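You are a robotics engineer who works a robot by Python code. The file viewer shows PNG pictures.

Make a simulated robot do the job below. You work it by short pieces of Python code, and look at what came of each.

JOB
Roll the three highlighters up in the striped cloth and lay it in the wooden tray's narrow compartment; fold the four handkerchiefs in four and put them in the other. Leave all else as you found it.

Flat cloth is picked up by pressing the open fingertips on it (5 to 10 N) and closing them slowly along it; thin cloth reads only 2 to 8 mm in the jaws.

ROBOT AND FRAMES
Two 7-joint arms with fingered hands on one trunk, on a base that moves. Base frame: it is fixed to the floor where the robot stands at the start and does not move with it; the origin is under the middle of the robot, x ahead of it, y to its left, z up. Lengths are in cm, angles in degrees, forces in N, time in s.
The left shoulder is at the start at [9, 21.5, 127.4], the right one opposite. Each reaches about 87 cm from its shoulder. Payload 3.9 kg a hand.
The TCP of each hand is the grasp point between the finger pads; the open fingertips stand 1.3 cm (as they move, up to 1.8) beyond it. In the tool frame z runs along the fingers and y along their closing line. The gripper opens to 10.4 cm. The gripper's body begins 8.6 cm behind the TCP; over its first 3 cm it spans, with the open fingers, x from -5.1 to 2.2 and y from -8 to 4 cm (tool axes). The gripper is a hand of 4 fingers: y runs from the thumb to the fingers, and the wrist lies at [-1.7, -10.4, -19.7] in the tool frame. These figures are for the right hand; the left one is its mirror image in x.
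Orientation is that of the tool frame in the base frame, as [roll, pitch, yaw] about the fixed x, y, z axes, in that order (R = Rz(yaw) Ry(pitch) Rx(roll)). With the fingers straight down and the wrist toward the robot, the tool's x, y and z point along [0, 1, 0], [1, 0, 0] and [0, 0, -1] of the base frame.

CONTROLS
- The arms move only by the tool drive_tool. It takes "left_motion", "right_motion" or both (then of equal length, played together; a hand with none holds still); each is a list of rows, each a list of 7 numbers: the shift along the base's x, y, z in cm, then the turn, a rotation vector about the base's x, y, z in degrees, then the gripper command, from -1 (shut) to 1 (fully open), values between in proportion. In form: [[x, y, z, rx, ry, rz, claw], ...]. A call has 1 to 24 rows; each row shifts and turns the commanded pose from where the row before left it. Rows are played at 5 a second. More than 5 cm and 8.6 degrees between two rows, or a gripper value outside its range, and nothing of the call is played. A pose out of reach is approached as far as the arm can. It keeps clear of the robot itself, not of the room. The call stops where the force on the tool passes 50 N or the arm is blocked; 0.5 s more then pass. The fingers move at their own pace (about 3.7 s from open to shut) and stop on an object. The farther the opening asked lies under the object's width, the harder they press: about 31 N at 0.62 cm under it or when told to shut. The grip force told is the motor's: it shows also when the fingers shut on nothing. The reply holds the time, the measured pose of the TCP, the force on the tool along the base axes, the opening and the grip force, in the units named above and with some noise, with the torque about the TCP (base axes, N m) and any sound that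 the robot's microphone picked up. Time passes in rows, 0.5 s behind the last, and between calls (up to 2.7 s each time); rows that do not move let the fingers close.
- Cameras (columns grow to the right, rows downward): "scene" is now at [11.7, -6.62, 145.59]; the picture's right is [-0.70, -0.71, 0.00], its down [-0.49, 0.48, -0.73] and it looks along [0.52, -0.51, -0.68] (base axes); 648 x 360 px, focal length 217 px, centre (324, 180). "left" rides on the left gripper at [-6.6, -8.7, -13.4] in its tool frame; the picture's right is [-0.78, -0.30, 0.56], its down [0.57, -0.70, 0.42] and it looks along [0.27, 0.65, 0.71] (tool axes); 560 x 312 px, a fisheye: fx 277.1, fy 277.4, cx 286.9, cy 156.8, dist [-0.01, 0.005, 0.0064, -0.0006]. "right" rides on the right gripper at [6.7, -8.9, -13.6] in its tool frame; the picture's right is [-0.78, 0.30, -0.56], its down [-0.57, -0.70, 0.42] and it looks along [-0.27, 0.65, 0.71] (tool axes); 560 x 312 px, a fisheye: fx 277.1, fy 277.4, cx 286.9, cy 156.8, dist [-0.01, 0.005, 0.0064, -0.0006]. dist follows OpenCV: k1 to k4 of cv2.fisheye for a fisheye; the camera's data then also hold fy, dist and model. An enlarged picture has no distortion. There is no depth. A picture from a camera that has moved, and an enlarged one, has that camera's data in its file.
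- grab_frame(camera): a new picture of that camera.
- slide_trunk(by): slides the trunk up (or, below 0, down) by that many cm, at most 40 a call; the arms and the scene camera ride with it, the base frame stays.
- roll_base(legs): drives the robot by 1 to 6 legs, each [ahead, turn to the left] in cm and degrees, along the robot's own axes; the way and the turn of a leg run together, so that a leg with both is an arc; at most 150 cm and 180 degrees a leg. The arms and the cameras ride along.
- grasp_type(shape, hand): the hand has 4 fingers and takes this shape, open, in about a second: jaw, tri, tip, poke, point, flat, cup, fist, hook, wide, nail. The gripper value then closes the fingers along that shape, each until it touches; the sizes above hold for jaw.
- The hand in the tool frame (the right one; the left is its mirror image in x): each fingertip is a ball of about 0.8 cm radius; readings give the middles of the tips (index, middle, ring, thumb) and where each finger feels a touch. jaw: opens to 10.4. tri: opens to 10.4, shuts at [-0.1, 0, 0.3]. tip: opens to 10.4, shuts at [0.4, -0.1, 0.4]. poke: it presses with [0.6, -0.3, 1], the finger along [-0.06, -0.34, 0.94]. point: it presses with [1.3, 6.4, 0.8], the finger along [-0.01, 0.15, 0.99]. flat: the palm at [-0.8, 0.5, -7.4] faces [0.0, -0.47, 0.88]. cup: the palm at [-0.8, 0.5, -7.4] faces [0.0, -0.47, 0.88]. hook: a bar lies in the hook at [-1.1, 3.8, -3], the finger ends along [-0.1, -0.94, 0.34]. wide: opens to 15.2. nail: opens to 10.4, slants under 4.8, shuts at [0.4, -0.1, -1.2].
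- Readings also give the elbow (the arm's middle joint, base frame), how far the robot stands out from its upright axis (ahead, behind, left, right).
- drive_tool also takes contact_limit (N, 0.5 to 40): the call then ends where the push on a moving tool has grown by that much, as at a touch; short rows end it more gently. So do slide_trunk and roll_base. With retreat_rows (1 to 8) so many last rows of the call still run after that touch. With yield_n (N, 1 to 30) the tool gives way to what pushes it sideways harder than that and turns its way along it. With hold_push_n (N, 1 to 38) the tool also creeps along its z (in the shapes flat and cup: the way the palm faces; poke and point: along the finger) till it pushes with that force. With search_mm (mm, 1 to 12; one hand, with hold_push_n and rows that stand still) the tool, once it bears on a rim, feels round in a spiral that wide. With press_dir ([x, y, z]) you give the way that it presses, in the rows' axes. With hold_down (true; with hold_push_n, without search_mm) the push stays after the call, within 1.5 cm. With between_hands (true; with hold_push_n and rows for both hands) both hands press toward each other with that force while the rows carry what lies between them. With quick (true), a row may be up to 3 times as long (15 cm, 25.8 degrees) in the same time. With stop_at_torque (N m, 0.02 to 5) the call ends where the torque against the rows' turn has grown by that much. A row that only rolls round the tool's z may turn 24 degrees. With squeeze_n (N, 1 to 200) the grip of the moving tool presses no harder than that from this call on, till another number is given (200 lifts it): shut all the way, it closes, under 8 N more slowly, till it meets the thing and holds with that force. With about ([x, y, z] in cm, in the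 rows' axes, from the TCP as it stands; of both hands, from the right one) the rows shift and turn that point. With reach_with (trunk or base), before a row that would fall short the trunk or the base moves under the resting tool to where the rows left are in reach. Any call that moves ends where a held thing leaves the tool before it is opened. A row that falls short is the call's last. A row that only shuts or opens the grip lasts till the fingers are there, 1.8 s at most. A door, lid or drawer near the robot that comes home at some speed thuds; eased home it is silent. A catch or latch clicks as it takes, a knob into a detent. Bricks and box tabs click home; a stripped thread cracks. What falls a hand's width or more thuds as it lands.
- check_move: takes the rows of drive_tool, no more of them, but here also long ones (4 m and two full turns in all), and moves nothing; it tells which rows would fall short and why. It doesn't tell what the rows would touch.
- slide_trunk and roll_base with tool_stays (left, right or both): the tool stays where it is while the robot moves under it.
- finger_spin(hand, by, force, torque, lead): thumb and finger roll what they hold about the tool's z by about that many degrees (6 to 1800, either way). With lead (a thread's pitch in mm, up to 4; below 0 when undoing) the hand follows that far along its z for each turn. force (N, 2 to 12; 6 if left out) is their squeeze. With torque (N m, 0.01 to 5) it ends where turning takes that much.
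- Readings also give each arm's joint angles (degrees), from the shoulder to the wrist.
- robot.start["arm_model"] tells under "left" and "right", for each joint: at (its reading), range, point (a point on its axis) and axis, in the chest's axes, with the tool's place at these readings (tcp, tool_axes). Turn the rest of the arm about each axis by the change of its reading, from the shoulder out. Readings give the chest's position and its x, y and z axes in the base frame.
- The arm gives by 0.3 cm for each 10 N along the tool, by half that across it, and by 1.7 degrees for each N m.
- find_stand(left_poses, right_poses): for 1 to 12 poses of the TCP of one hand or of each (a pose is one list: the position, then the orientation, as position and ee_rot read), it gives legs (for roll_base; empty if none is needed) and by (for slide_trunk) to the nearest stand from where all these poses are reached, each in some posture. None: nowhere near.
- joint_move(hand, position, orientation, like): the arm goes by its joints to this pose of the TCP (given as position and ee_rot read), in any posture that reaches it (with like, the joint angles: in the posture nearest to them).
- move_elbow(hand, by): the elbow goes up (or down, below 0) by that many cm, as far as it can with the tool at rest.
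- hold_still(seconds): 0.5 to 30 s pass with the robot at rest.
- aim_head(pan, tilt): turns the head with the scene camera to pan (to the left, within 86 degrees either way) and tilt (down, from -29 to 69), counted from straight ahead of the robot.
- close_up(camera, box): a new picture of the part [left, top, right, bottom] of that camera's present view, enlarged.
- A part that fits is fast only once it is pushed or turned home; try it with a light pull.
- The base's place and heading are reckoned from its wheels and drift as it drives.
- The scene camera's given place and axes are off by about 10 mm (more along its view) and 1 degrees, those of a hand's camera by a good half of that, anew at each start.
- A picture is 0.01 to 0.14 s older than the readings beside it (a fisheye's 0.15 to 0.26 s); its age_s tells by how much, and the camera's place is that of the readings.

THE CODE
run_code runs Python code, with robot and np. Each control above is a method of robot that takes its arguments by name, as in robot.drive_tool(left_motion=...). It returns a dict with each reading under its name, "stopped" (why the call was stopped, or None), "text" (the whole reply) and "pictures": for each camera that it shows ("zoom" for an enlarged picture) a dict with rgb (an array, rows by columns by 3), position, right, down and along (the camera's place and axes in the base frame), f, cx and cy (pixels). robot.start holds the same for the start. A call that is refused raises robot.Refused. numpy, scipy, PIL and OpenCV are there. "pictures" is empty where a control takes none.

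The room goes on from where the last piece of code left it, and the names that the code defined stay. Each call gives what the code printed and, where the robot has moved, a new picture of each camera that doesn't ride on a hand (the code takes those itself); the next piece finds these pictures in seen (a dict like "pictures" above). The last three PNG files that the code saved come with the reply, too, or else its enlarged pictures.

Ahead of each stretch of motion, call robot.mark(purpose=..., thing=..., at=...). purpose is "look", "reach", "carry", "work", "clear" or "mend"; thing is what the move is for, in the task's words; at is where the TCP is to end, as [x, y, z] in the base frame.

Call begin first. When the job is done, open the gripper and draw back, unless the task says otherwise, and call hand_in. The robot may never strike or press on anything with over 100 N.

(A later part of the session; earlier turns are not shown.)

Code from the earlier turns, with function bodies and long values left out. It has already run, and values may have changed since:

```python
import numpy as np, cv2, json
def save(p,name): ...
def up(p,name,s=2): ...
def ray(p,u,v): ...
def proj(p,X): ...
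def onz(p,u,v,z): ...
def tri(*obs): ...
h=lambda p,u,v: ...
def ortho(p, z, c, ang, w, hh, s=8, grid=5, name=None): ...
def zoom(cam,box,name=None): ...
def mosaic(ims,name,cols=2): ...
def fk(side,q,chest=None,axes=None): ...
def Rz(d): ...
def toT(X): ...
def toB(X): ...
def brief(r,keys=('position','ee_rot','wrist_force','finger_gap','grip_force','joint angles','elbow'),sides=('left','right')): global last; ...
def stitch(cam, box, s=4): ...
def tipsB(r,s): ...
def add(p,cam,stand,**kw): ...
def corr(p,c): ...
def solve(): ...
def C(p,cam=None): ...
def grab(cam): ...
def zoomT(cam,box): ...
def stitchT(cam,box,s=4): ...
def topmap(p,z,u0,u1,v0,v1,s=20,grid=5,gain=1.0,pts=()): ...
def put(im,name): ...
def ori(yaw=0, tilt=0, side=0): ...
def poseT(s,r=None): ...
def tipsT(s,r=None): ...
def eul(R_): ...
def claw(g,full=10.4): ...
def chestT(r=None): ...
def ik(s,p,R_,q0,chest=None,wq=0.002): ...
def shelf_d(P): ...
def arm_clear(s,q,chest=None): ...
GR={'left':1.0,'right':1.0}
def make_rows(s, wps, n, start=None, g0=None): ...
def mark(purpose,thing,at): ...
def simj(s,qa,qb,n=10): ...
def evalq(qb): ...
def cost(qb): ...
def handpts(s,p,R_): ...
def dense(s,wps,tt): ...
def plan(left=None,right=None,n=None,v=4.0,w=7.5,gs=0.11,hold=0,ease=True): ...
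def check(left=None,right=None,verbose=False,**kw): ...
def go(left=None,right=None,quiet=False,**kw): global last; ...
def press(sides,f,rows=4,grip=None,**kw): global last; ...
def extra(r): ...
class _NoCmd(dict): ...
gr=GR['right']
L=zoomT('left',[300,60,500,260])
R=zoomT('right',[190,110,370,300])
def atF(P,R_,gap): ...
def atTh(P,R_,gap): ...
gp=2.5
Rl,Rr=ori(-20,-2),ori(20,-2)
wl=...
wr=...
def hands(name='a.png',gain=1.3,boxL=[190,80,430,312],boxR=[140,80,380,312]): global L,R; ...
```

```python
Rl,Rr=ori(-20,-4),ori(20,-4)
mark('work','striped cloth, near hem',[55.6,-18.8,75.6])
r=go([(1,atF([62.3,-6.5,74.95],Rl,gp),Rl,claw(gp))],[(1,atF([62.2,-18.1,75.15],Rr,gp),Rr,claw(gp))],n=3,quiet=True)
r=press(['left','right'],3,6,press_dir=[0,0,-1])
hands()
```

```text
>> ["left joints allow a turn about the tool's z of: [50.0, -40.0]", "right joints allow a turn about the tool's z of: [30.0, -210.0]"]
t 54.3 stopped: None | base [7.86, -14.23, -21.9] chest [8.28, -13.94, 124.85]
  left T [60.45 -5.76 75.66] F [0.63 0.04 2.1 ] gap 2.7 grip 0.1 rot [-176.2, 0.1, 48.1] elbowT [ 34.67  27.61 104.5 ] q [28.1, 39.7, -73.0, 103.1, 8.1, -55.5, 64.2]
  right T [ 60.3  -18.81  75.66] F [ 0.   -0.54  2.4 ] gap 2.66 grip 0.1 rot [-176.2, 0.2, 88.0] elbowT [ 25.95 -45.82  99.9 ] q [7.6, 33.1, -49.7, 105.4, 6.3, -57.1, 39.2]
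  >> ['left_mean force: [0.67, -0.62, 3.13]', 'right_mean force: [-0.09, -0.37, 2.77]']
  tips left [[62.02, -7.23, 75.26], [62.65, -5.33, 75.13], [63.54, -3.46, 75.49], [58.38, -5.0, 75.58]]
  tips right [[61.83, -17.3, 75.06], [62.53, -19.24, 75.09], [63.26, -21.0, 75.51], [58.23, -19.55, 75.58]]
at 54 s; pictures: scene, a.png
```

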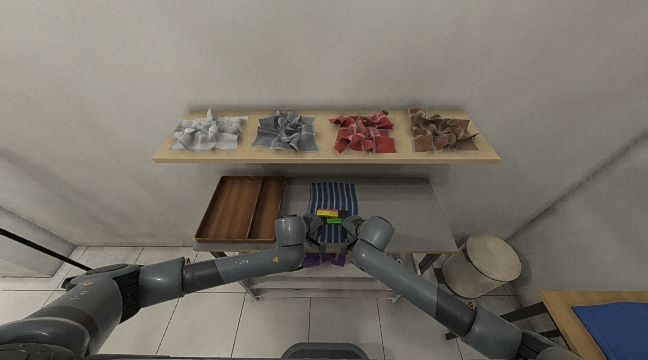

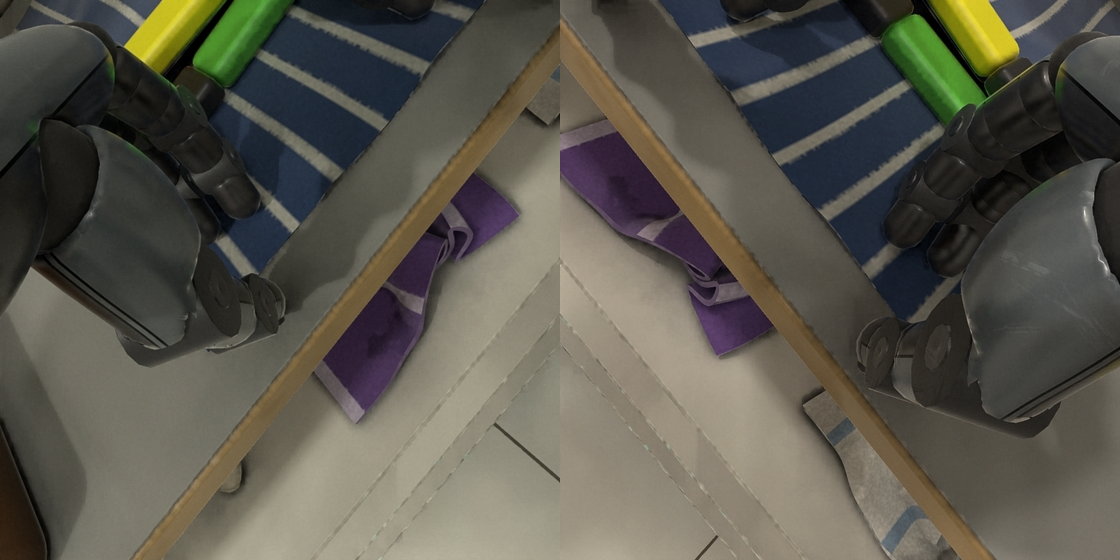

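```python
def rel(s,d,R_=None,gq=None):
    p,Ra=poseT(s); return p+np.array(d,float),(Ra if R_ is None else R_),(GR[s] if gq is None else gq)
r=go([(1,*rel('left',[-4.55,0,0]))],[(1,*rel('right',[-4.45,0,0]))],v=.5,hold_push_n=3,press_dir=[0,0,-1])
print(tipsT('left'),tipsT('right'))
hands()
put(np.hstack([topmap(grab('left'),74.25,52,74,-24,0,s=25,grid=1,gain=1.4),topmap(grab('right'),74.25,52,74,-24,0,s=25,grid=1,gain=1.4)]),'b.png')
```

```text
left rows 11 / 11 err [0.05 0.01 0.1 ] rot err [-0.15  0.16 -0.  ]
right rows 11 / 11 err [-0.    0.02 -0.07] rot err [0. 0. 0.]
t 57.1 stopped: None | base [7.86, -14.23, -21.9] chest [8.31, -13.93, 124.85]
  left T [55.95 -5.74 75.76] F [ 1.65 -0.09  3.3 ] gap 2.63 grip 0.0 rot [-176.1, 0.3, 48.1] elbowT [ 32.1   28.93 104.  ] q [22.9, 41.9, -73.9, 109.7, 2.4, -58.4, 66.6]
  right T [ 55.85 -18.78  75.59] F [1.39 0.02 3.7 ] gap 2.74 grip 0.0 rot [-176.2, 0.2, 88.0] elbowT [ 22.33 -46.73  99.89] q [0.9, 34.9, -50.7, 111.6, 0.8, -57.6, 41.1]
  >> ["left joints allow a turn about the tool's z of: [60.0, -40.0]", "right joints allow a turn about the tool's z of: [30.0, -220.0]"]
[[57.56 -7.38 75.26]
 [58.14 -5.32 75.22]
 [59.04 -3.45 75.58]
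 [53.87 -4.98 75.68]] [[ 57.38 -17.28  74.99]
 [ 58.15 -19.15  75.11]
 [ 58.81 -20.97  75.44]
 [ 53.78 -19.53  75.51]]
at 57 s; pictures: scene, a.png, b.png
```

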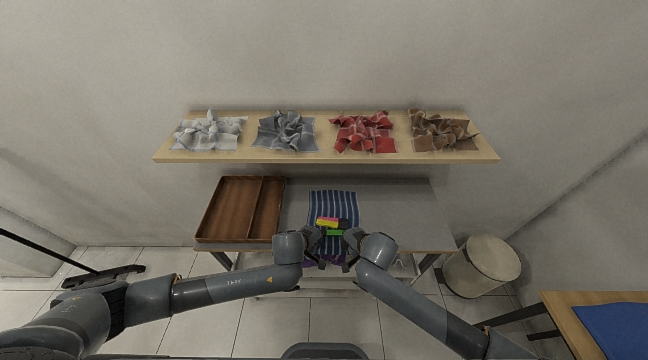

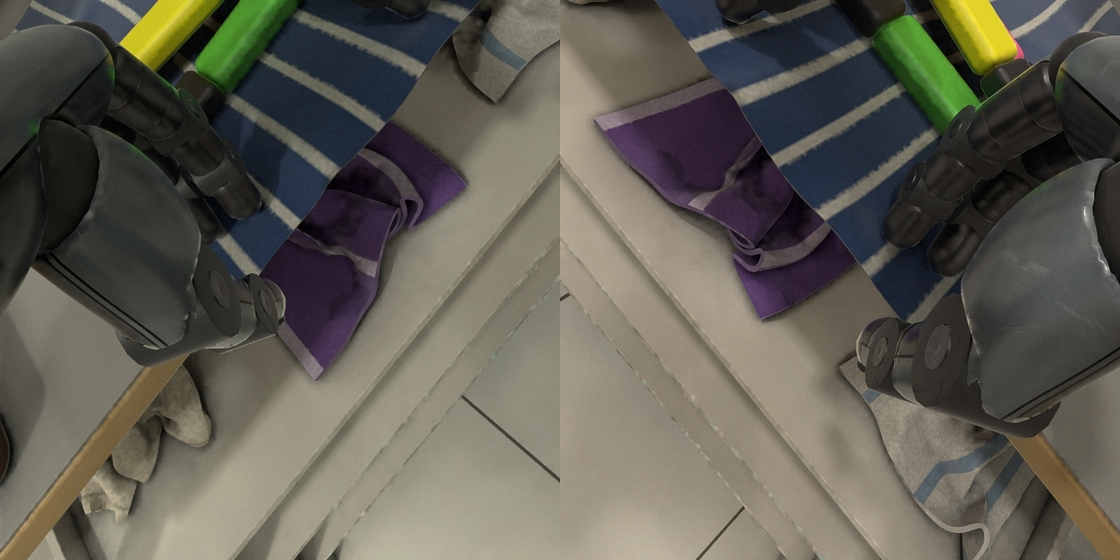

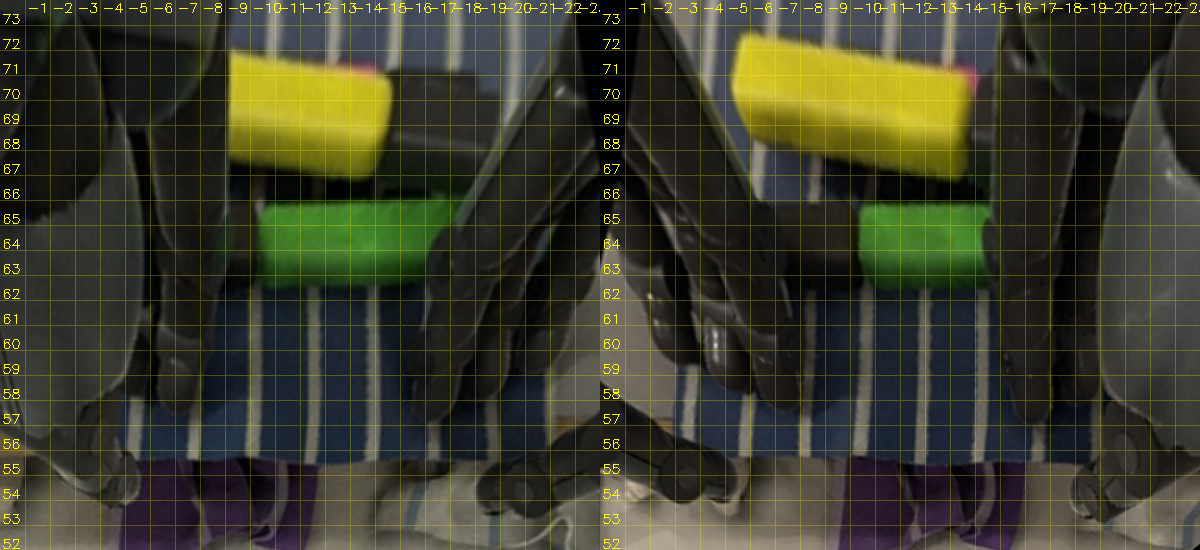

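```python
S=stitchT('scene',[295,180,375,260],6)
Lz=zoomT('left',[220,10,380,150]); Rz_=zoomT('right',[190,10,350,150])
mosaic([np.clip(x*1.4,0,255).astype(np.uint8) for x in (Lz['rgb'],Rz_['rgb'])],'a.png')
put(topmap(S,76.5,56,86,-26,2,s=30,grid=2,gain=1.4),'b.png')
```

```text
at 57 s; pictures: a.png, b.png
```

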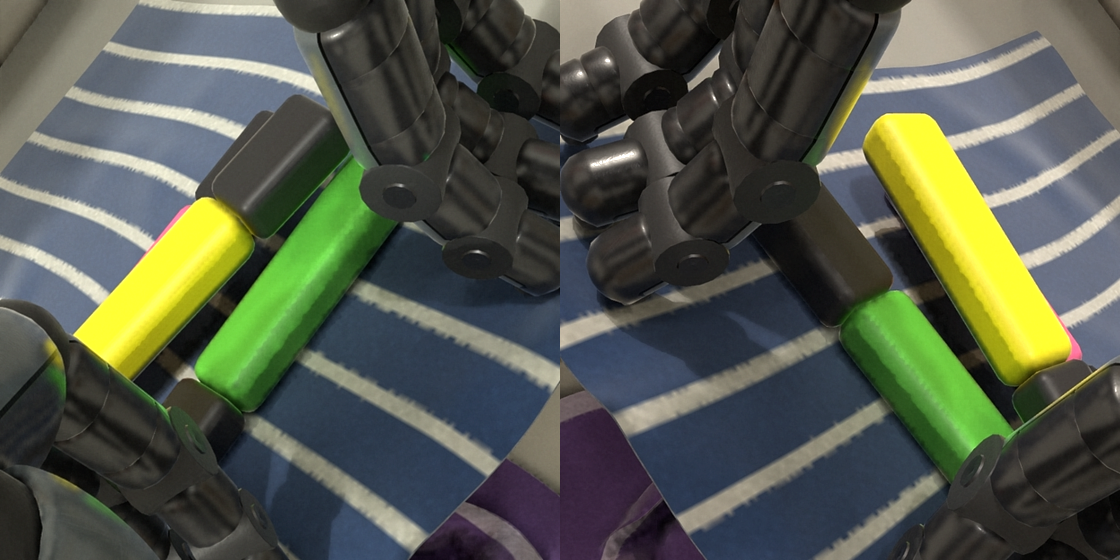

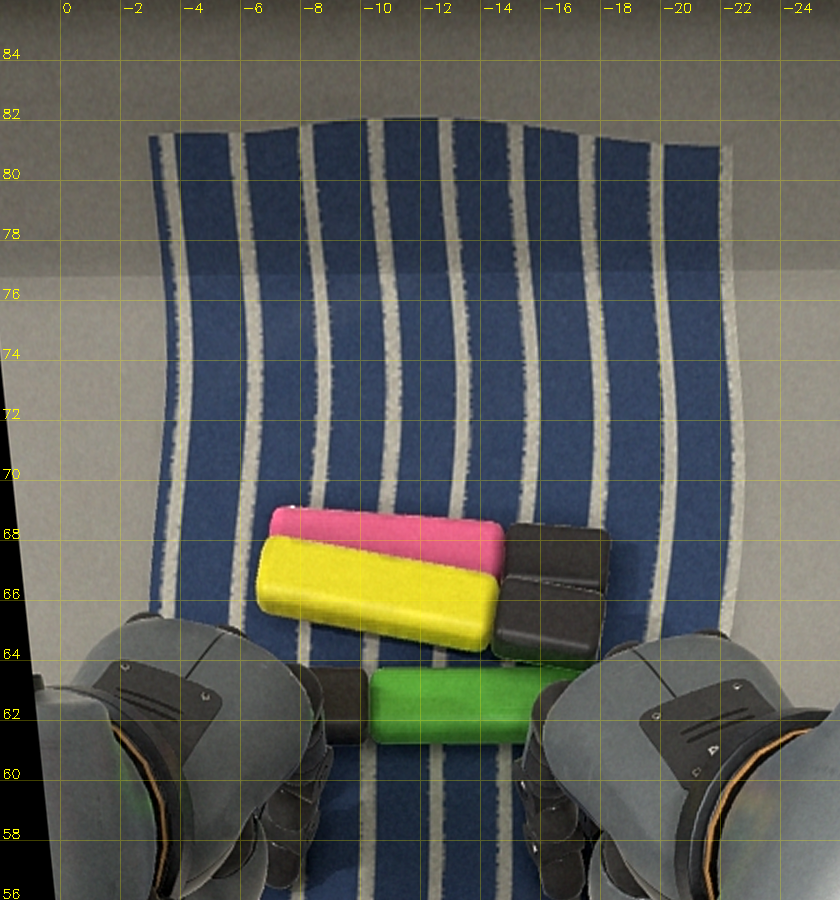

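```python
def fromtop(p,u,v,z): return (p,*proj(p,[u,v,z]))
print('yel L far',tri(fromtop(S,67.9,-7.1,76.5),(Rz_,358,119)))
print('yel L near',tri(fromtop(S,66.4,-6.9,76.5),(Rz_,318,126)))
print('yel junction near',tri(fromtop(S,65.1,-14.3,76.5),(Rz_,468,368),(Lz,245,232)))
print('yel junction far',tri(fromtop(S,66.7,-14.4,76.5),(Rz_,505,350),(Lz,210,202)))
print('yel cap far',tri(fromtop(S,66.1,-17.9,76.5),(Lz,293,99)))
print('pink cap far',tri(fromtop(S,68.2,-18.1,76.5),(Lz,262,113)))
print('green junction far',tri(fromtop(S,63.5,-10.5,76.5),(Rz_,338,294),(Lz,200,372)))
print('green junction near',tri(fromtop(S,62.0,-10.5,76.5),(Rz_,290,320),(Lz,240,396)))
```

```text
yel L far (array([67.86, -7.16, 76.63]), [0.07, 0.07])
yel L near (array([66.49, -6.93, 76.4 ]), [0.04, 0.04])
yel junction near (array([ 65.35, -14.39,  76.16]), [0.09, 0.18, 0.09])
yel junction far (array([ 66.69, -14.55,  76.64]), [0.17, 0.21, 0.07])
yel cap far (array([ 65.67, -17.78,  77.27]), [0.04, 0.04])
pink cap far (array([ 68.71, -18.15,  75.72]), [0.05, 0.05])
green junction far (array([ 64.52, -10.61,  74.93]), [0.16, 0.23, 0.11])
green junction near (array([ 63.17, -10.6 ,  74.36]), [0.09, 0.06, 0.05])
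at 57 s; pictures: none, as the robot has not moved
```

```python
def fmid(s,r=None): return tipsT(s,r)[:2].mean(0)
fl,fr=fmid('left'),fmid('right'); print(fl,fr)
gp=2.65
FL=np.array([57.5,fl[1],75.4]); FR=np.array([57.45,fr[1],75.3])
def arcw(F0,F1,yaw,t0,t1,g0,g1,k=4):
    return [(i,atF(F0+(F1-F0)*min(1,2*i/k),ori(yaw,t0+(t1-t0)*i/k),g0+(g1-g0)*i/k),ori(yaw,t0+(t1-t0)*i/k),None) for i in range(1,k+1)]
wl=arcw(fl,FL,-20,-4,40,gp,gp); wr=arcw(fr,FR,20,-4,40,gp,gp)
check(wl,wr,w=6)
mark('reach','striped cloth, near hem',wr[-1][1])
r=go(wl,wr,w=6)
print(tipsT('left'),tipsT('right'))
hands()
```

```text
[57.85 -6.35 75.24] [ 57.77 -18.21  75.05]
rows 9
every row is in reach
left shelf clearance arm 16.7 hand 15.8; lowest body z 73.8; ikerr 0.00 q [  9.  41. -73.  87. -87. -46. 131.] elbow [ 25.11  29.04 101.47] wrist [36.86  2.96 82.67]
right shelf clearance arm 16.9 hand 16.1; lowest body z 73.7; ikerr 0.00 q [-33.  -4. -18.  90. -43.  19.  28.] elbow [  6.62 -28.11  99.08] wrist [ 36.81 -27.52  82.58]
hand-hand clearance 1.9
left rows 9 / 9 err [-0.11 -0.01 -0.12] rot err [-0.03 -0.09  0.51]
right rows 9 / 9 err [-0.09 -0.05 -0.12] rot err [-0.16  0.15  0.11]
t 59.9 stopped: None | base [7.85, -14.23, -21.9] chest [8.27, -13.92, 124.85]
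  left T [55.56 -5.7  74.21] F [-1.   -0.19  2.  ] gap 2.7 grip 0.0 rot [139.9, 0.0, 48.5] elbowT [ 23.22  28.48 100.82] q [4.3, 38.9, -68.1, 86.3, -91.2, -43.2, 131.4]
  right T [ 55.54 -18.93  74.11] F [-0.83 -0.88  3.6 ] gap 2.74 grip 0.0 rot [140.2, 0.1, 88.1] elbowT [ 18.58 -49.45 101.59] q [-6.3, 41.3, -52.2, 88.5, -108.0, -32.2, 142.3]
  >> ["left joints allow a turn about the tool's z of: [160.0, -110.0]", "right joints allow a turn about the tool's z of: [90.0, -150.0]"]
[[57.01 -7.16 75.17]
 [57.7  -5.22 75.23]
 [58.18 -3.22 75.57]
 [54.12 -5.17 72.62]] [[ 56.95 -17.46  75.02]
 [ 57.55 -19.32  75.22]
 [ 58.08 -21.26  75.4 ]
 [ 54.09 -19.45  72.53]]
at 60 s; pictures: scene, a.png
```

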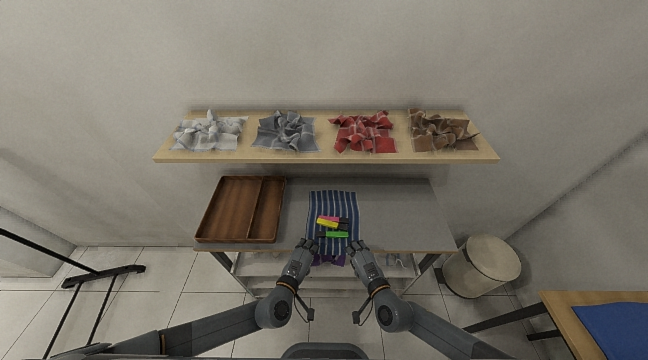

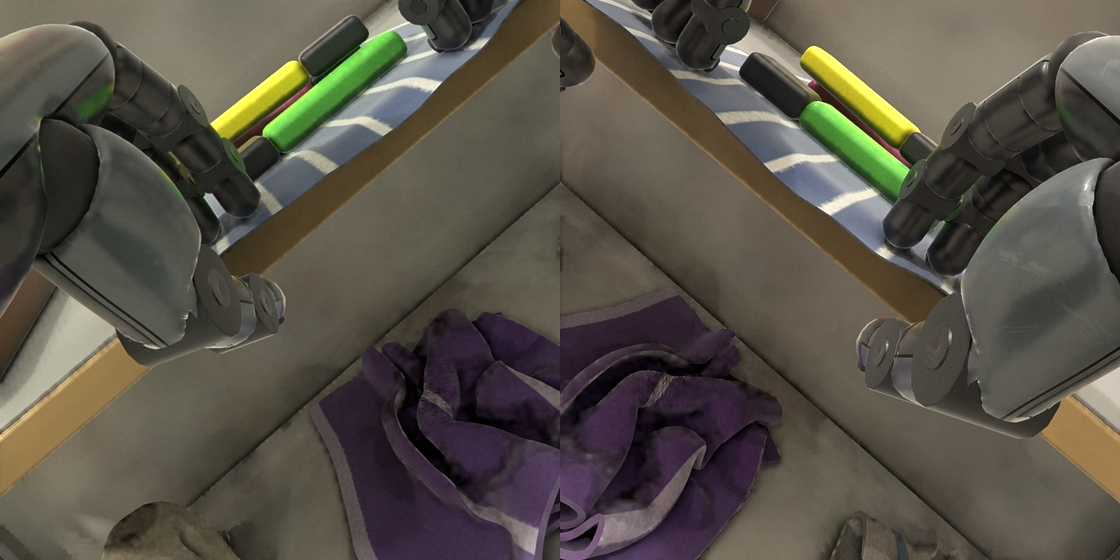

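```python
Rl,Rr=ori(-20,40),ori(20,40)
FL=np.array([57.45,-6.25,75.55]); FR=np.array([57.4,-18.35,75.45])
wl=[(.15,atF(FL,Rl,2.4),Rl,claw(2.4)),(1,atF(FL,Rl,0),Rl,-1)]; wr=[(.15,atF(FR,Rr,2.4),Rr,claw(2.4)),(1,atF(FR,Rr,0),Rr,-1)]
r=go(wl,wr,n=10,hold=3,squeeze_n=15)
print(tipsT('left'),tipsT('right'))
hands(boxL=[230,120,370,260],boxR=[200,120,340,260])
```

```text
left rows 13 / 13 err [-0.07  0.    0.04] rot err [ 0.33  0.31 -0.39]
right rows 13 / 13 err [0.08 0.03 0.12] rot err [-0.09 -0.03  0.11]
t 63.5 stopped: None | base [7.85, -14.23, -21.9] chest [8.27, -13.89, 124.85]
  left T [56.51 -5.93 75.37] F [-1.77  0.37  2.5 ] gap 0.0 grip 4.7 rot [140.4, -0.2, 47.6] elbowT [ 23.55  28.71 101.03] q [4.9, 39.5, -67.1, 88.3, -88.8, -41.0, 128.5]
  right T [ 56.61 -18.64  75.35] F [ 0.8  -0.11  3.  ] gap 0.0 grip 14.8 rot [140.0, 0.1, 88.1] elbowT [ 18.8  -49.46 101.61] q [-6.0, 41.2, -51.1, 90.1, -105.7, -30.6, 139.7]
  >> ['left_mean force: [-1.42, 1.06, 2.51]', 'left_touch: [-, -, -, [0.38, -0.51, 0.87]]', 'right_mean force: [0.68, -0.49, 2.94]', "left joints allow a turn about the tool's z of: [150.0, -110.0]", "right joints allow a turn about the tool's z of: [90.0, -150.0]"]
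[[56.77 -6.86 75.35]
 [57.4  -5.05 75.2 ]
 [57.56 -3.29 75.54]
 [56.03 -5.76 74.53]] [[ 56.78 -17.8   75.26]
 [ 57.36 -19.64  75.15]
 [ 57.6  -21.36  75.43]
 [ 56.53 -18.91  74.85]]
at 63 s; pictures: scene, a.png
```

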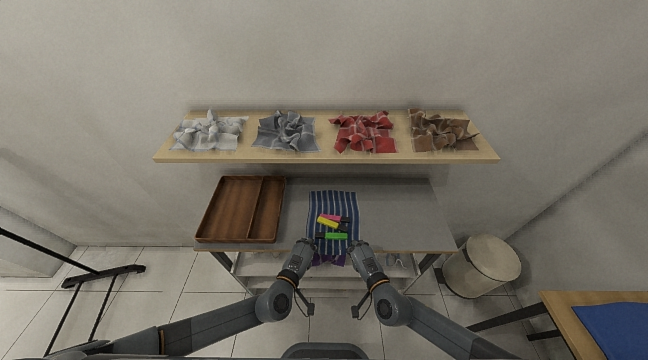

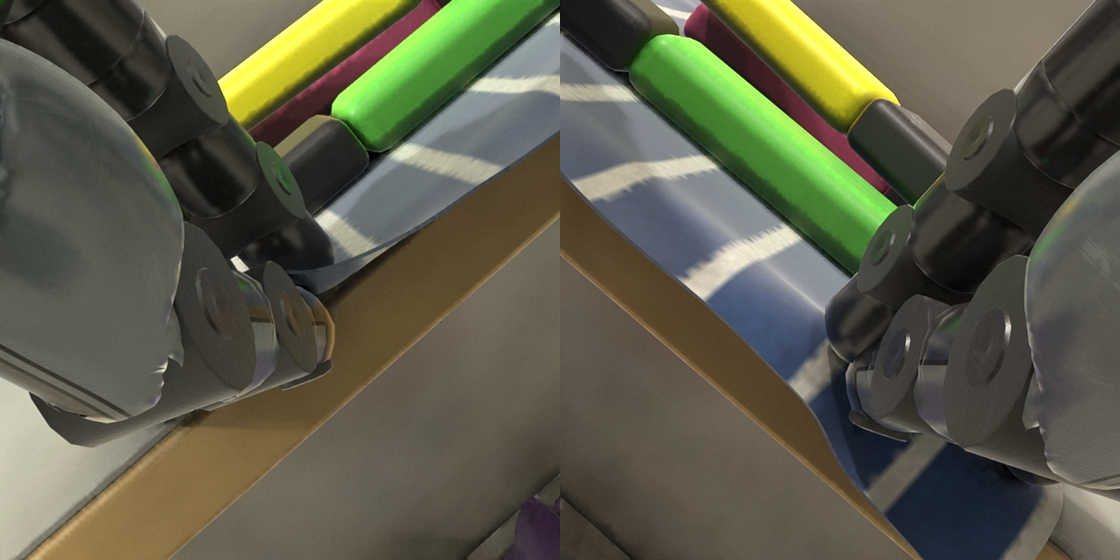

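```python
S=stitchT('scene',[295,180,375,280],6); save(S,'a.png')
put(topmap(S,74.3,50,86,-26,2,s=24,grid=2,gain=1.4),'b.png')
hands('c.png',boxL=[230,20,480,270],boxR=[100,30,380,310])
```

```text
at 63 s; pictures: a.png, b.png, c.png
```

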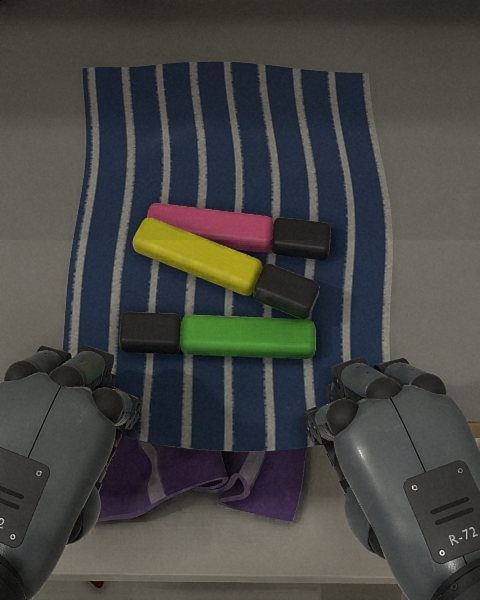

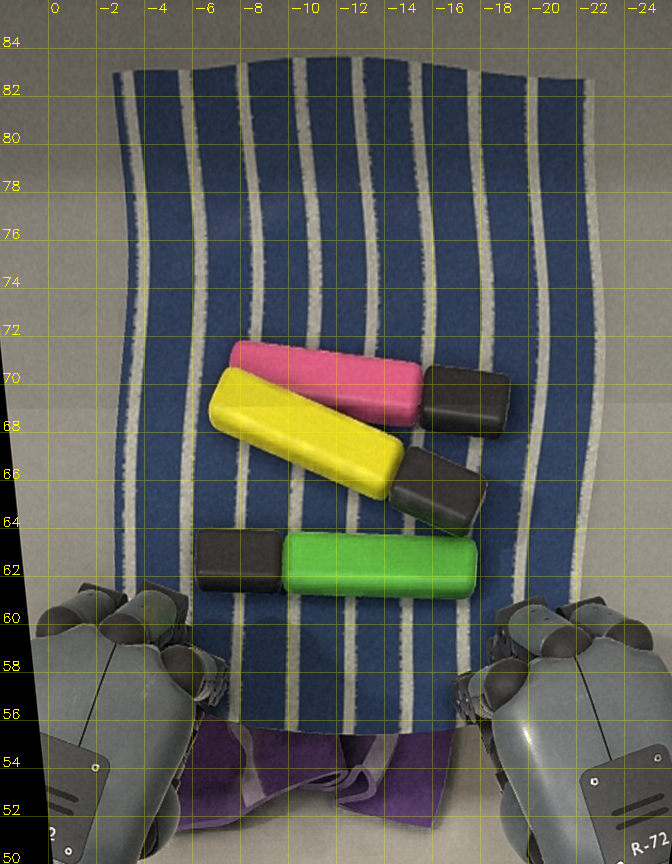

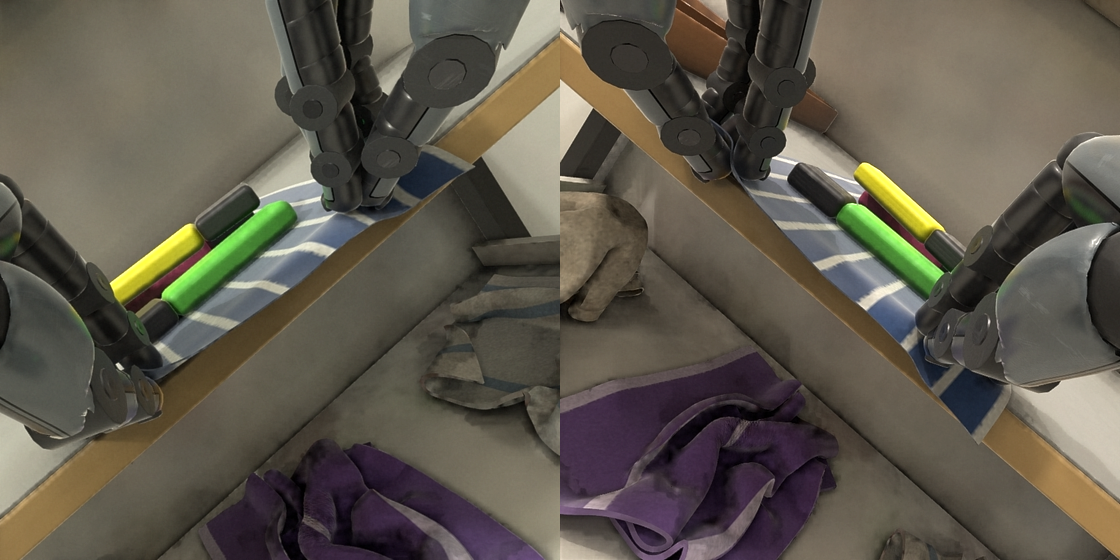

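```python
mark('mend','striped cloth, near hem',[56.6,-18.6,75.4])
Rr=ori(20,46)
wr=[(1,atF([57.3,-18.4,75.8],Rr,3.0),Rr,claw(3.0)),(1.8,atF([58.3,-18.3,75.6],Rr,2.6),Rr,claw(2.6))]
r=go(right=wr,n=7,hold=1)
print(tipsT('right'))
hands('c.png',boxL=[300,30,440,170],boxR=[180,100,360,280])
```

```text
right rows 8 / 8 err [ 0.   -0.01 -0.15] rot err [0.25 0.2  0.11]
t 65.3 stopped: None | base [7.85, -14.23, -21.9] chest [8.29, -13.9, 124.85]
  right T [ 56.61 -18.93  74.2 ] F [ 0.21 -0.24 -0.2 ] gap 2.55 grip 0.0 rot [134.1, -0.3, 88.1] elbowT [ 20.45 -49.24 101.4 ] q [-2.4, 41.0, -55.6, 83.4, -113.5, -39.7, 150.5]
  >> ['left_touch: [-, -, -, [0.33, -0.45, 0.77]]', "right joints allow a turn about the tool's z of: [100.0, -160.0]"]
[[ 57.91 -17.5   75.46]
 [ 58.58 -19.42  75.34]
 [ 59.11 -21.32  75.71]
 [ 55.47 -19.42  72.38]]
at 65 s; pictures: scene, c.png
```

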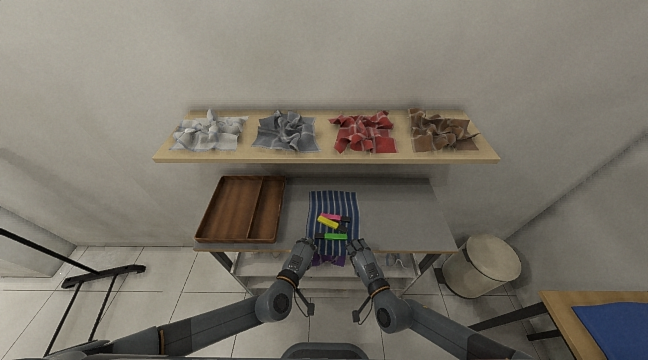

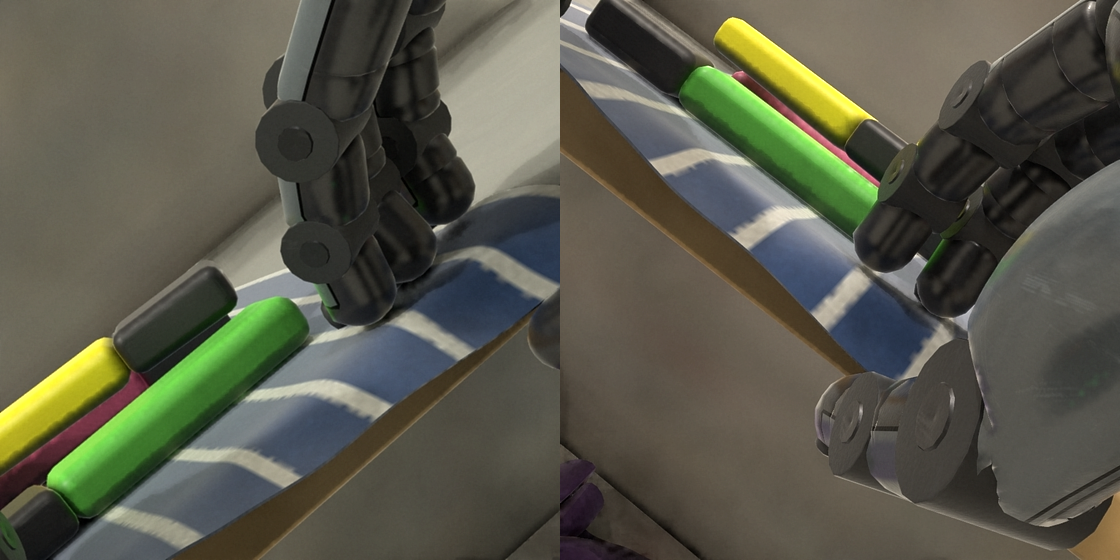

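```python
print(tri((L,464,354),(R,259,324)),tri((L,381,416),(R,181,250)))
print(proj(L,tipsT('right')),proj(R,tipsT('right')))
hands('c.png',boxL=[380,50,480,150],boxR=[240,170,340,270],gain=1.6)
```

```text
(array([ 55.85, -17.41,  73.4 ]), [0.07, 0.07]) (array([ 55.88, -15.13,  73.59]), [0.03, 0.03])
[[357.82 293.14]
 [401.93 252.66]
 [436.1  198.45]
 [573.12 334.81]] [[331.71 238.86]
 [394.96 287.8 ]
 [466.2  319.65]
 [307.21 425.06]]
at 65 s; pictures: c.png
```

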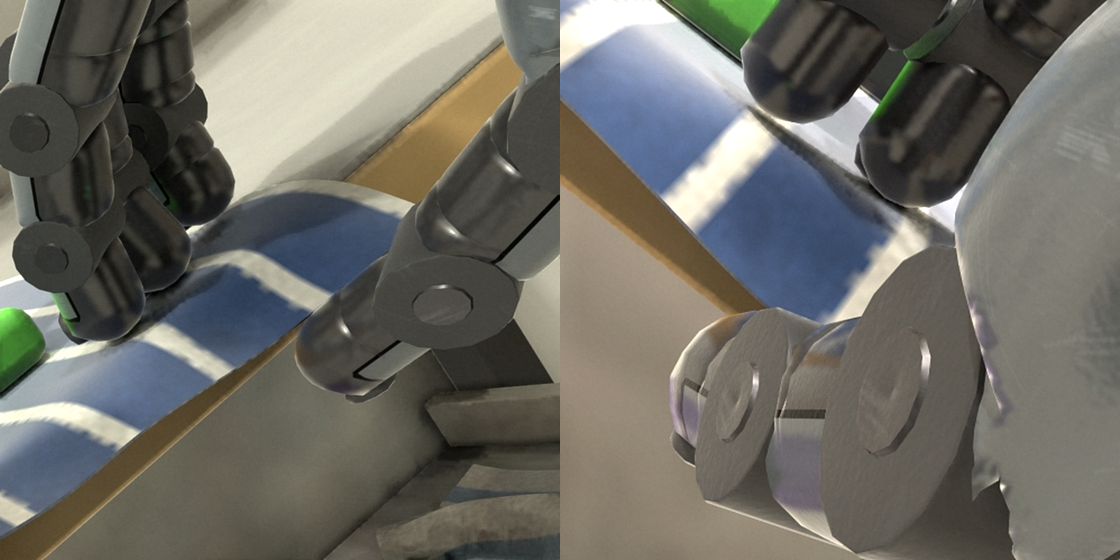

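```python
wr=[(.7,atTh([56.15,-19.2,72.55],Rr,2.55),Rr,claw(2.55)),(2,atTh([56.15,-19.1,73.8],ori(20,44),1.3),ori(20,44),claw(1.3)),(3,atTh([56.05,-19.0,74.6],ori(20,42),0),ori(20,42),-1)]
r=go(right=wr,n=10,hold=3,squeeze_n=15)
print(tipsT('left'),tipsT('right'))
hands('c.png',boxL=[330,20,470,160],boxR=[110,50,330,270],gain=1.5)
```

```text
right rows 13 / 13 err [-0.05 -0.02 -0.06] rot err [-0.13  0.06 -0.19]
t 68.0 stopped: None | base [7.86, -14.23, -21.9] chest [8.29, -13.9, 124.85]
  right T [ 56.42 -18.86  75.32] F [ 0.91  0.15 -0.3 ] gap 0.78 grip 6.8 rot [138.1, 0.1, 87.8] elbowT [ 18.95 -49.61 101.7 ] q [-5.4, 41.7, -52.4, 89.2, -107.5, -33.7, 142.1]
  >> ['left_mean force: [-2.08, 0.9, 2.68]', 'left_touch: [-, -, -, [0.2, -0.55, 0.82]]', 'right_mean force: [0.65, -0.08, -0.17]', "right joints allow a turn about the tool's z of: [90.0, -160.0]"]
[[56.79 -6.86 75.36]
 [57.41 -5.06 75.21]
 [57.57 -3.3  75.55]
 [56.04 -5.76 74.54]] [[ 56.99 -17.8   75.77]
 [ 57.66 -19.62  75.65]
 [ 57.81 -21.56  75.74]
 [ 56.02 -18.84  74.83]]
at 68 s; pictures: scene, c.png
```

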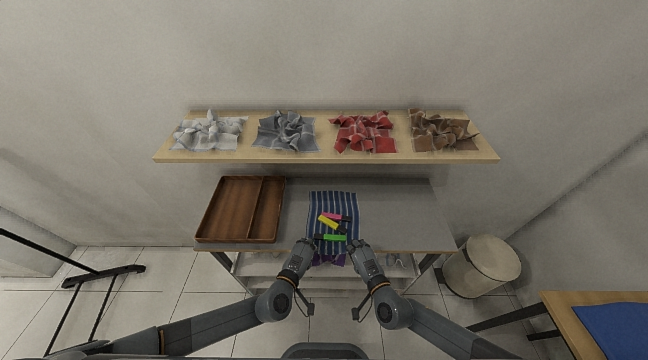

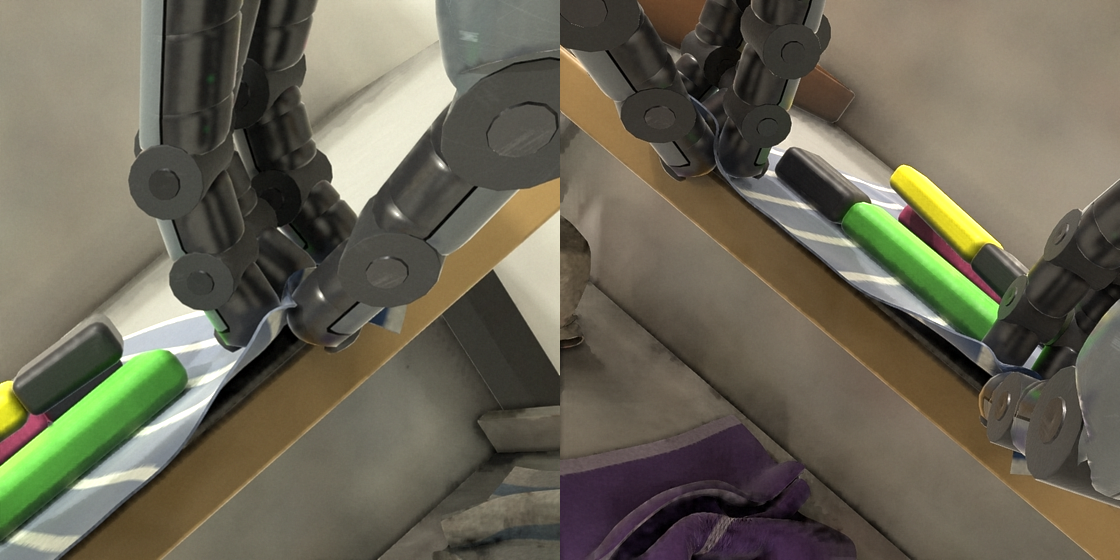

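```python
S=stitchT('scene',[295,180,375,280],6)
put(topmap(S,75.7,50,86,-26,2,s=24,grid=2,gain=1.4),'b.png')
```

```text
at 68 s; pictures: b.png
```

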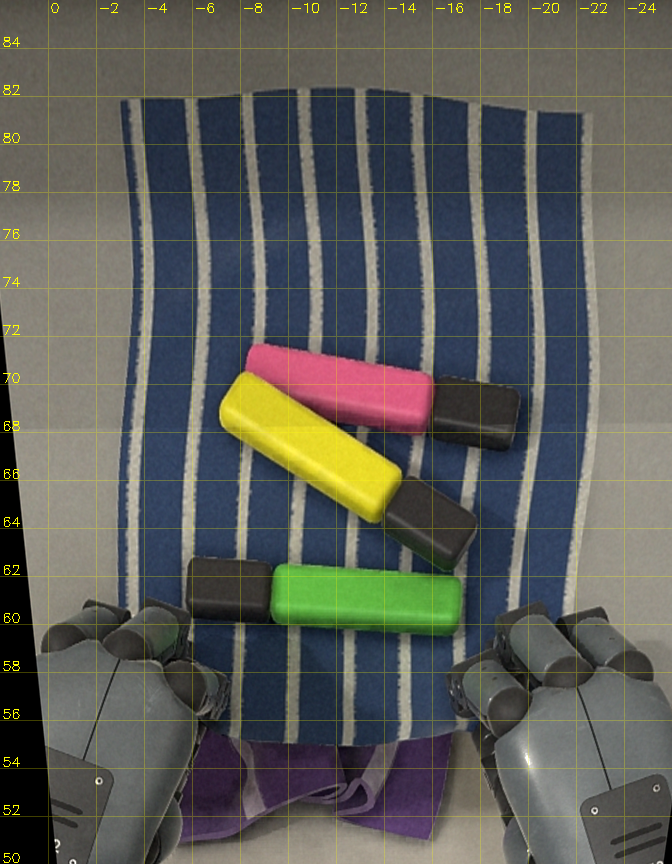

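```python
def both(pts,vl,vr,yaw=20,gl=None,gr=None):
    # pts: (t,u,z,tilt)
    return [(t,[u,vl,z],ori(-yaw,ti),gl) for t,u,z,ti in pts],[(t,[u,vr,z],ori(yaw,ti),gr) for t,u,z,ti in pts]
wl,wr=both([(1,57.3,77.6,34),(2,60.5,79.3,22),(3,65,79.8,10),(4,69,79.4,2)],-6.0,-18.8)
check(wl,wr,v=1.0,w=5)
mark('work','striped cloth: first turn over the highlighters',[69,-18.8,79.4])
r=go(wl,wr,v=1.0,w=5)
hands('c.png',boxL=[230,20,480,270],boxR=[90,20,340,270],gain=1.4)
S=stitchT('scene',[295,180,375,280],6); save(S,'a.png')
```

```text
rows 16
every row is in reach
left shelf clearance arm 5.8 hand 5.0; lowest body z 74.9; ikerr 0.00 q [ 38.  39. -73.  96.  13. -49.  64.] elbow [ 38.94  26.54 107.17] wrist [59.12 -0.61 98.67]
right shelf clearance arm 5.8 hand 5.0; lowest body z 74.5; ikerr 0.00 q [ 35.  47. -70.  99.  15. -45.  61.] elbow [ 37.05 -49.43 108.35] wrist [ 59.13 -24.18  98.68]
hand-hand clearance 2.6
left rows 16 / 16 err [ 0.07 -0.02 -0.09] rot err [0.16 0.15 0.21]
right rows 16 / 16 err [0.   0.03 0.06] rot err [-0.15 -0.16 -0.09]
t 71.7 stopped: None | base [7.85, -14.23, -21.9] chest [8.32, -13.95, 124.87]
  left T [69.07 -6.02 79.31] F [-0.2 -0.3  0.3] gap 0.0 grip 7.0 rot [178.2, -0.1, 48.2] elbowT [ 38.09  26.06 106.01] q [35.1, 37.3, -69.3, 95.3, 12.6, -50.7, 60.7]
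  right T [ 69.   -18.77  79.46] F [-0.11  0.28  0.  ] gap 0.26 grip 6.9 rot [177.9, 0.2, 87.9] elbowT [ 35.26 -48.52 105.9 ] q [28.7, 42.8, -62.6, 99.0, 14.1, -48.1, 53.9]
  >> ["left joints allow a turn about the tool's z of: [40.0, -40.0]", "right joints allow a turn about the tool's z of: [40.0, -40.0]"]
at 72 s; pictures: scene, c.png, a.png
```

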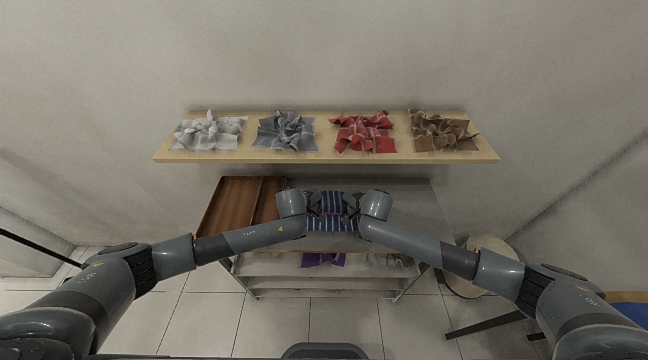

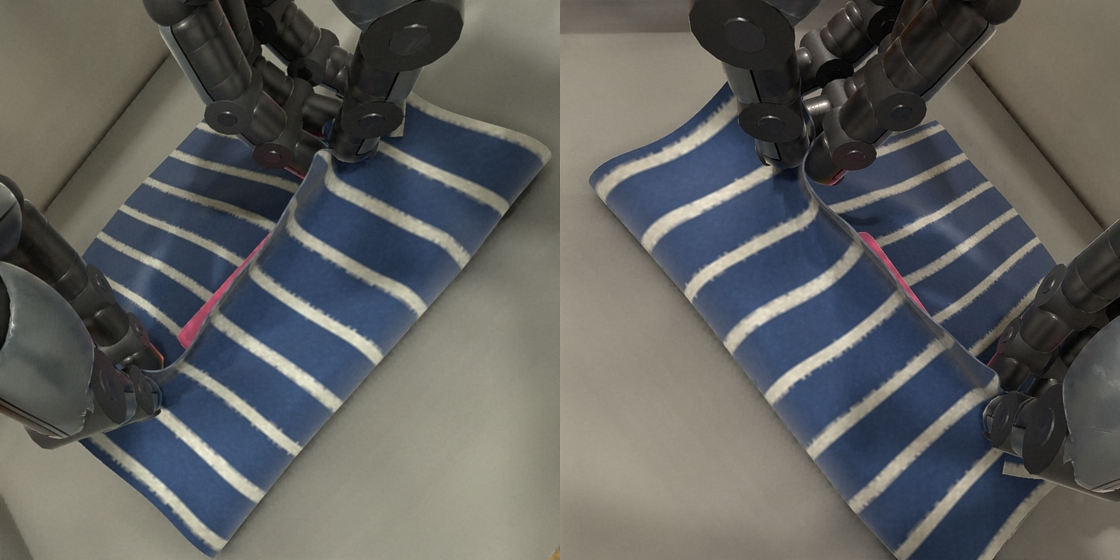

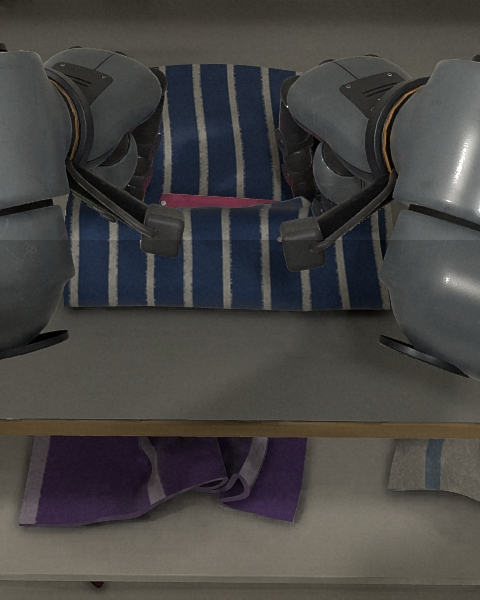

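```python
print('pink L end',tri((R,307,237),(S,164,198),(L,186,341)))
print('pink edge',onz(S,200,196,75.7),onz(S,280,200,75.7))
print('pocket',[onz(S,x,y,74.6) for x,y in [(70,306),(220,309),(385,308)]])
print('hem stripes',tri((L,252,262),(R,380,330)),tri((L,212,315),(R,339,290)),tri((L,180,362),(R,297,243)))
print('far edge',onz(S,230,64,74.3),onz(S,160,66,74.3),onz(S,300,71,74.3))
print('pocket ends',tri((R,30,182),(S,66,300)),tri((L,550,153),(S,391,300)))
print(tipsT('left'),tipsT('right'))
```

```text
pink L end (array([72.41, -8.65, 74.1 ]), [0.42, 0.06, 0.37])
pink edge [ 71.48 -10.94  75.7 ] [ 71.23 -16.02  75.7 ]
pocket [array([64.23, -3.06, 74.6 ]), array([ 64.12, -12.16,  74.6 ]), array([ 64.28, -22.14,  74.6 ])]
hem stripes (array([ 73.42, -14.38,  72.65]), [0.33, 0.33]) (array([ 74.77, -10.95,  70.44]), [0.29, 0.29]) (array([74.13, -7.53, 70.95]), [0.39, 0.39])
far edge [ 83.45 -13.08  74.3 ] [83.23 -8.15 74.3 ] [ 82.86 -17.99  74.3 ]
pocket ends (array([64.59, -2.8 , 74.66]), [0.02, 0.02]) (array([ 64.13, -22.33,  75.39]), [0.24, 0.24])
[[69.22 -6.9  78.94]
 [69.58 -5.   79.05]
 [70.17 -3.4  79.4 ]
 [68.2  -5.72 78.96]] [[ 69.62 -17.76  79.04]
 [ 70.08 -19.53  79.14]
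 [ 70.46 -21.47  79.51]
 [ 68.49 -18.94  79.35]]
at 72 s; pictures: none, as the robot has not moved
```

```python
wl,wr=both([(1,70.6,78.9,0),(2,71.8,77.6,-3)],-6.0,-18.8)
r=go(wl,wr,v=.7,contact_limit=4)
hands('c.png',boxL=[230,20,480,270],boxR=[90,20,340,270],gain=1.4)
S=stitchT('scene',[295,180,375,280],6); save(S,'a.png')
print('pocket',[onz(S,x,y,74.6) for x,y in [(220,300)]])
```

```text
left rows 7 / 7 err [ 0.06  0.03 -0.04] rot err [-0.22 -0.03  0.21]
right rows 7 / 7 err [ 0.04 -0.    0.  ] rot err [0.15 0.16 0.31]
t 73.8 stopped: None | base [7.85, -14.23, -21.9] chest [8.34, -13.95, 124.87]
  left T [71.86 -5.97 77.56] F [-0.17 -0.39  0.  ] gap 0.0 grip 6.9 rot [-177.1, 0.2, 48.2] elbowT [ 40.52  23.59 106.72] q [40.3, 32.9, -70.0, 85.3, 22.8, -49.4, 54.6]
  right T [ 71.84 -18.8   77.6 ] F [-0.06  0.95  0.  ] gap 0.26 grip 6.8 rot [-176.9, -0.2, 88.3] elbowT [ 38.3 -46.2 106.6] q [35.2, 38.6, -64.4, 89.0, 25.1, -47.8, 47.5]
  >> ["left joints allow a turn about the tool's z of: [40.0, -40.0]", "right joints allow a turn about the tool's z of: [40.0, -90.0]"]
pocket [array([ 64.73, -12.16,  74.6 ])]
at 74 s; pictures: scene, c.png, a.png
```

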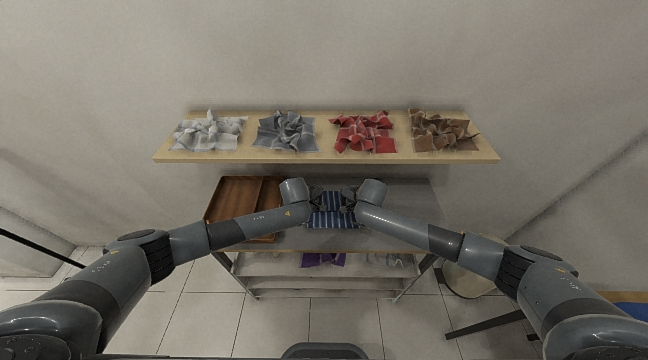

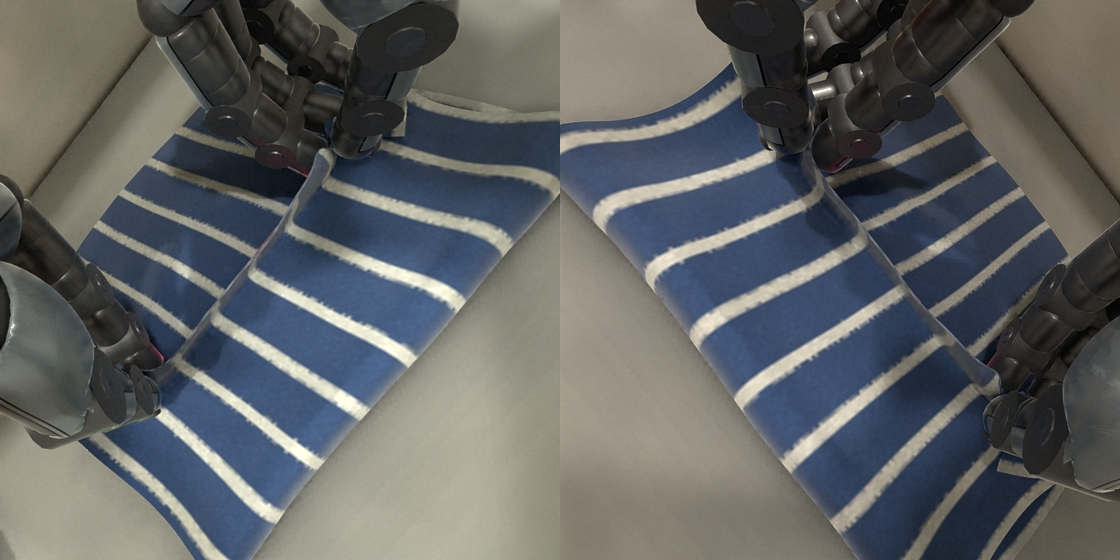

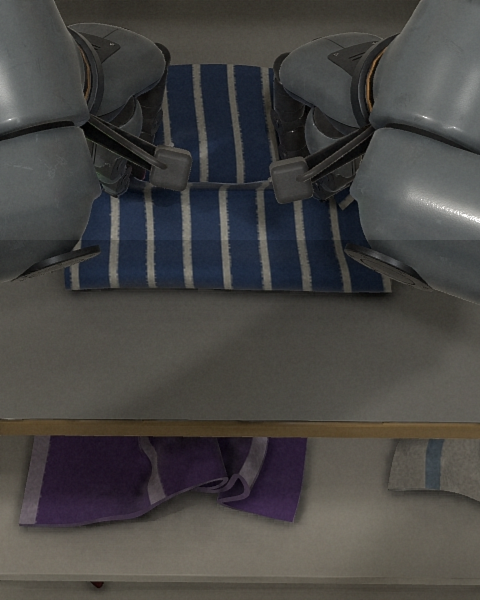

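```python
def onv(p,x,y,v):
    o,d=ray(p,x,y); return o+d*(v-o[1])/d[1]
print([onz(S,x,250,76)[1] for x in (150,187,224,262,300)])
for v,pts in [(-12.3,[(183,405),(186,388),(230,358),(290,322),(343,292)]),(-14.6,[(232,468),(235,448),(275,412),(330,375),(380,340)]),(-10,[(137,338),(139,322),(185,297),(250,267),(305,240)])]:
    print(v,[onv(R,x,y,v)[[0,2]] for x,y in pts])
for v,pts in [(-12.3,[(365,415),(358,402),(310,370),(260,342),(215,315)]),(-14.6,[(416,362),(408,349),(355,322),(300,295),(252,268)]),(-10,[(320,465),(312,450),(270,420),(220,388),(178,360)])]:
    print(v,[onv(L,x,y,v)[[0,2]] for x,y in pts])
```

```text
[np.float64(-7.862117589529973), np.float64(-10.133319416292455), np.float64(-12.40384739296711), np.float64(-14.73503989110958), np.float64(-17.065522263511248)]
-12.3 [array([66.56, 70.52]), array([66.37, 73.45]), array([67.98, 73.9 ]), array([70.74, 73.67]), array([73.98, 73.01])]
-14.6 [array([-32.67, 573.94]), array([69.59, 58.89]), array([70.16, 67.19]), array([77.7 , 58.54]), array([91.18, 45.54])]
-10 [array([66.18, 73.53]), array([66.21, 74.94]), array([67.71, 75.16]), array([70.26, 74.99]), array([72.87, 75.  ])]
-12.3 [array([69.5 , 54.85]), array([69.38, 59.17]), array([73.15, 58.83]), array([79.19, 55.01]), array([86.36, 51.59])]
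-14.6 [array([66.71, 66.94]), array([67.02, 68.39]), array([69.81, 67.94]), array([73.42, 67.15]), array([77.05, 67.11])]
-10 [array([ 49.3 , 148.86]), array([ 35.78, 197.96]), array([ 36.74, 164.93]), array([ 41.88, 134.11]), array([ 43.13, 123.08])]
at 74 s; pictures: none, as the robot has not moved
```

```python
print(L['position'],R['position'])
for v,pts in [(-7.8,[(92,277),(93,262),(140,238),(200,218),(255,195)]),(-5.5,[(42,215),(44,203),(90,182),(160,168),(205,155)])]:
    print(v,[onv(R,x,y,v)[[0,2]] for x,y in pts])
for v,pts in [(-17.0,[(464,305),(455,293),(400,270),(340,250),(290,226)]),(-19.3,[(510,248),(498,237),(440,217),(370,200),(325,180)])]:
    print(v,[onv(L,x,y,v)[[0,2]] for x,y in pts])
```

```text
[61.42 -8.48 92.87] [ 62.36 -15.41  91.39]
-7.8 [array([66.14, 74.33]), array([66.21, 75.29]), array([67.62, 75.69]), array([69.71, 75.52]), array([71.95, 75.69])]
-5.5 [array([66.09, 74.7 ]), array([66.21, 75.3 ]), array([67.52, 75.71]), array([69.79, 75.4 ]), array([71.51, 75.42])]
-17.0 [array([66.09, 69.99]), array([66.47, 70.8 ]), array([68.84, 70.63]), array([72.06, 69.77]), array([75.15, 69.9 ])]
-19.3 [array([65.84, 71.46]), array([66.31, 71.96]), array([68.53, 71.93]), array([71.82, 71.23]), array([74.25, 71.59])]
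at 74 s; pictures: none, as the robot has not moved
```

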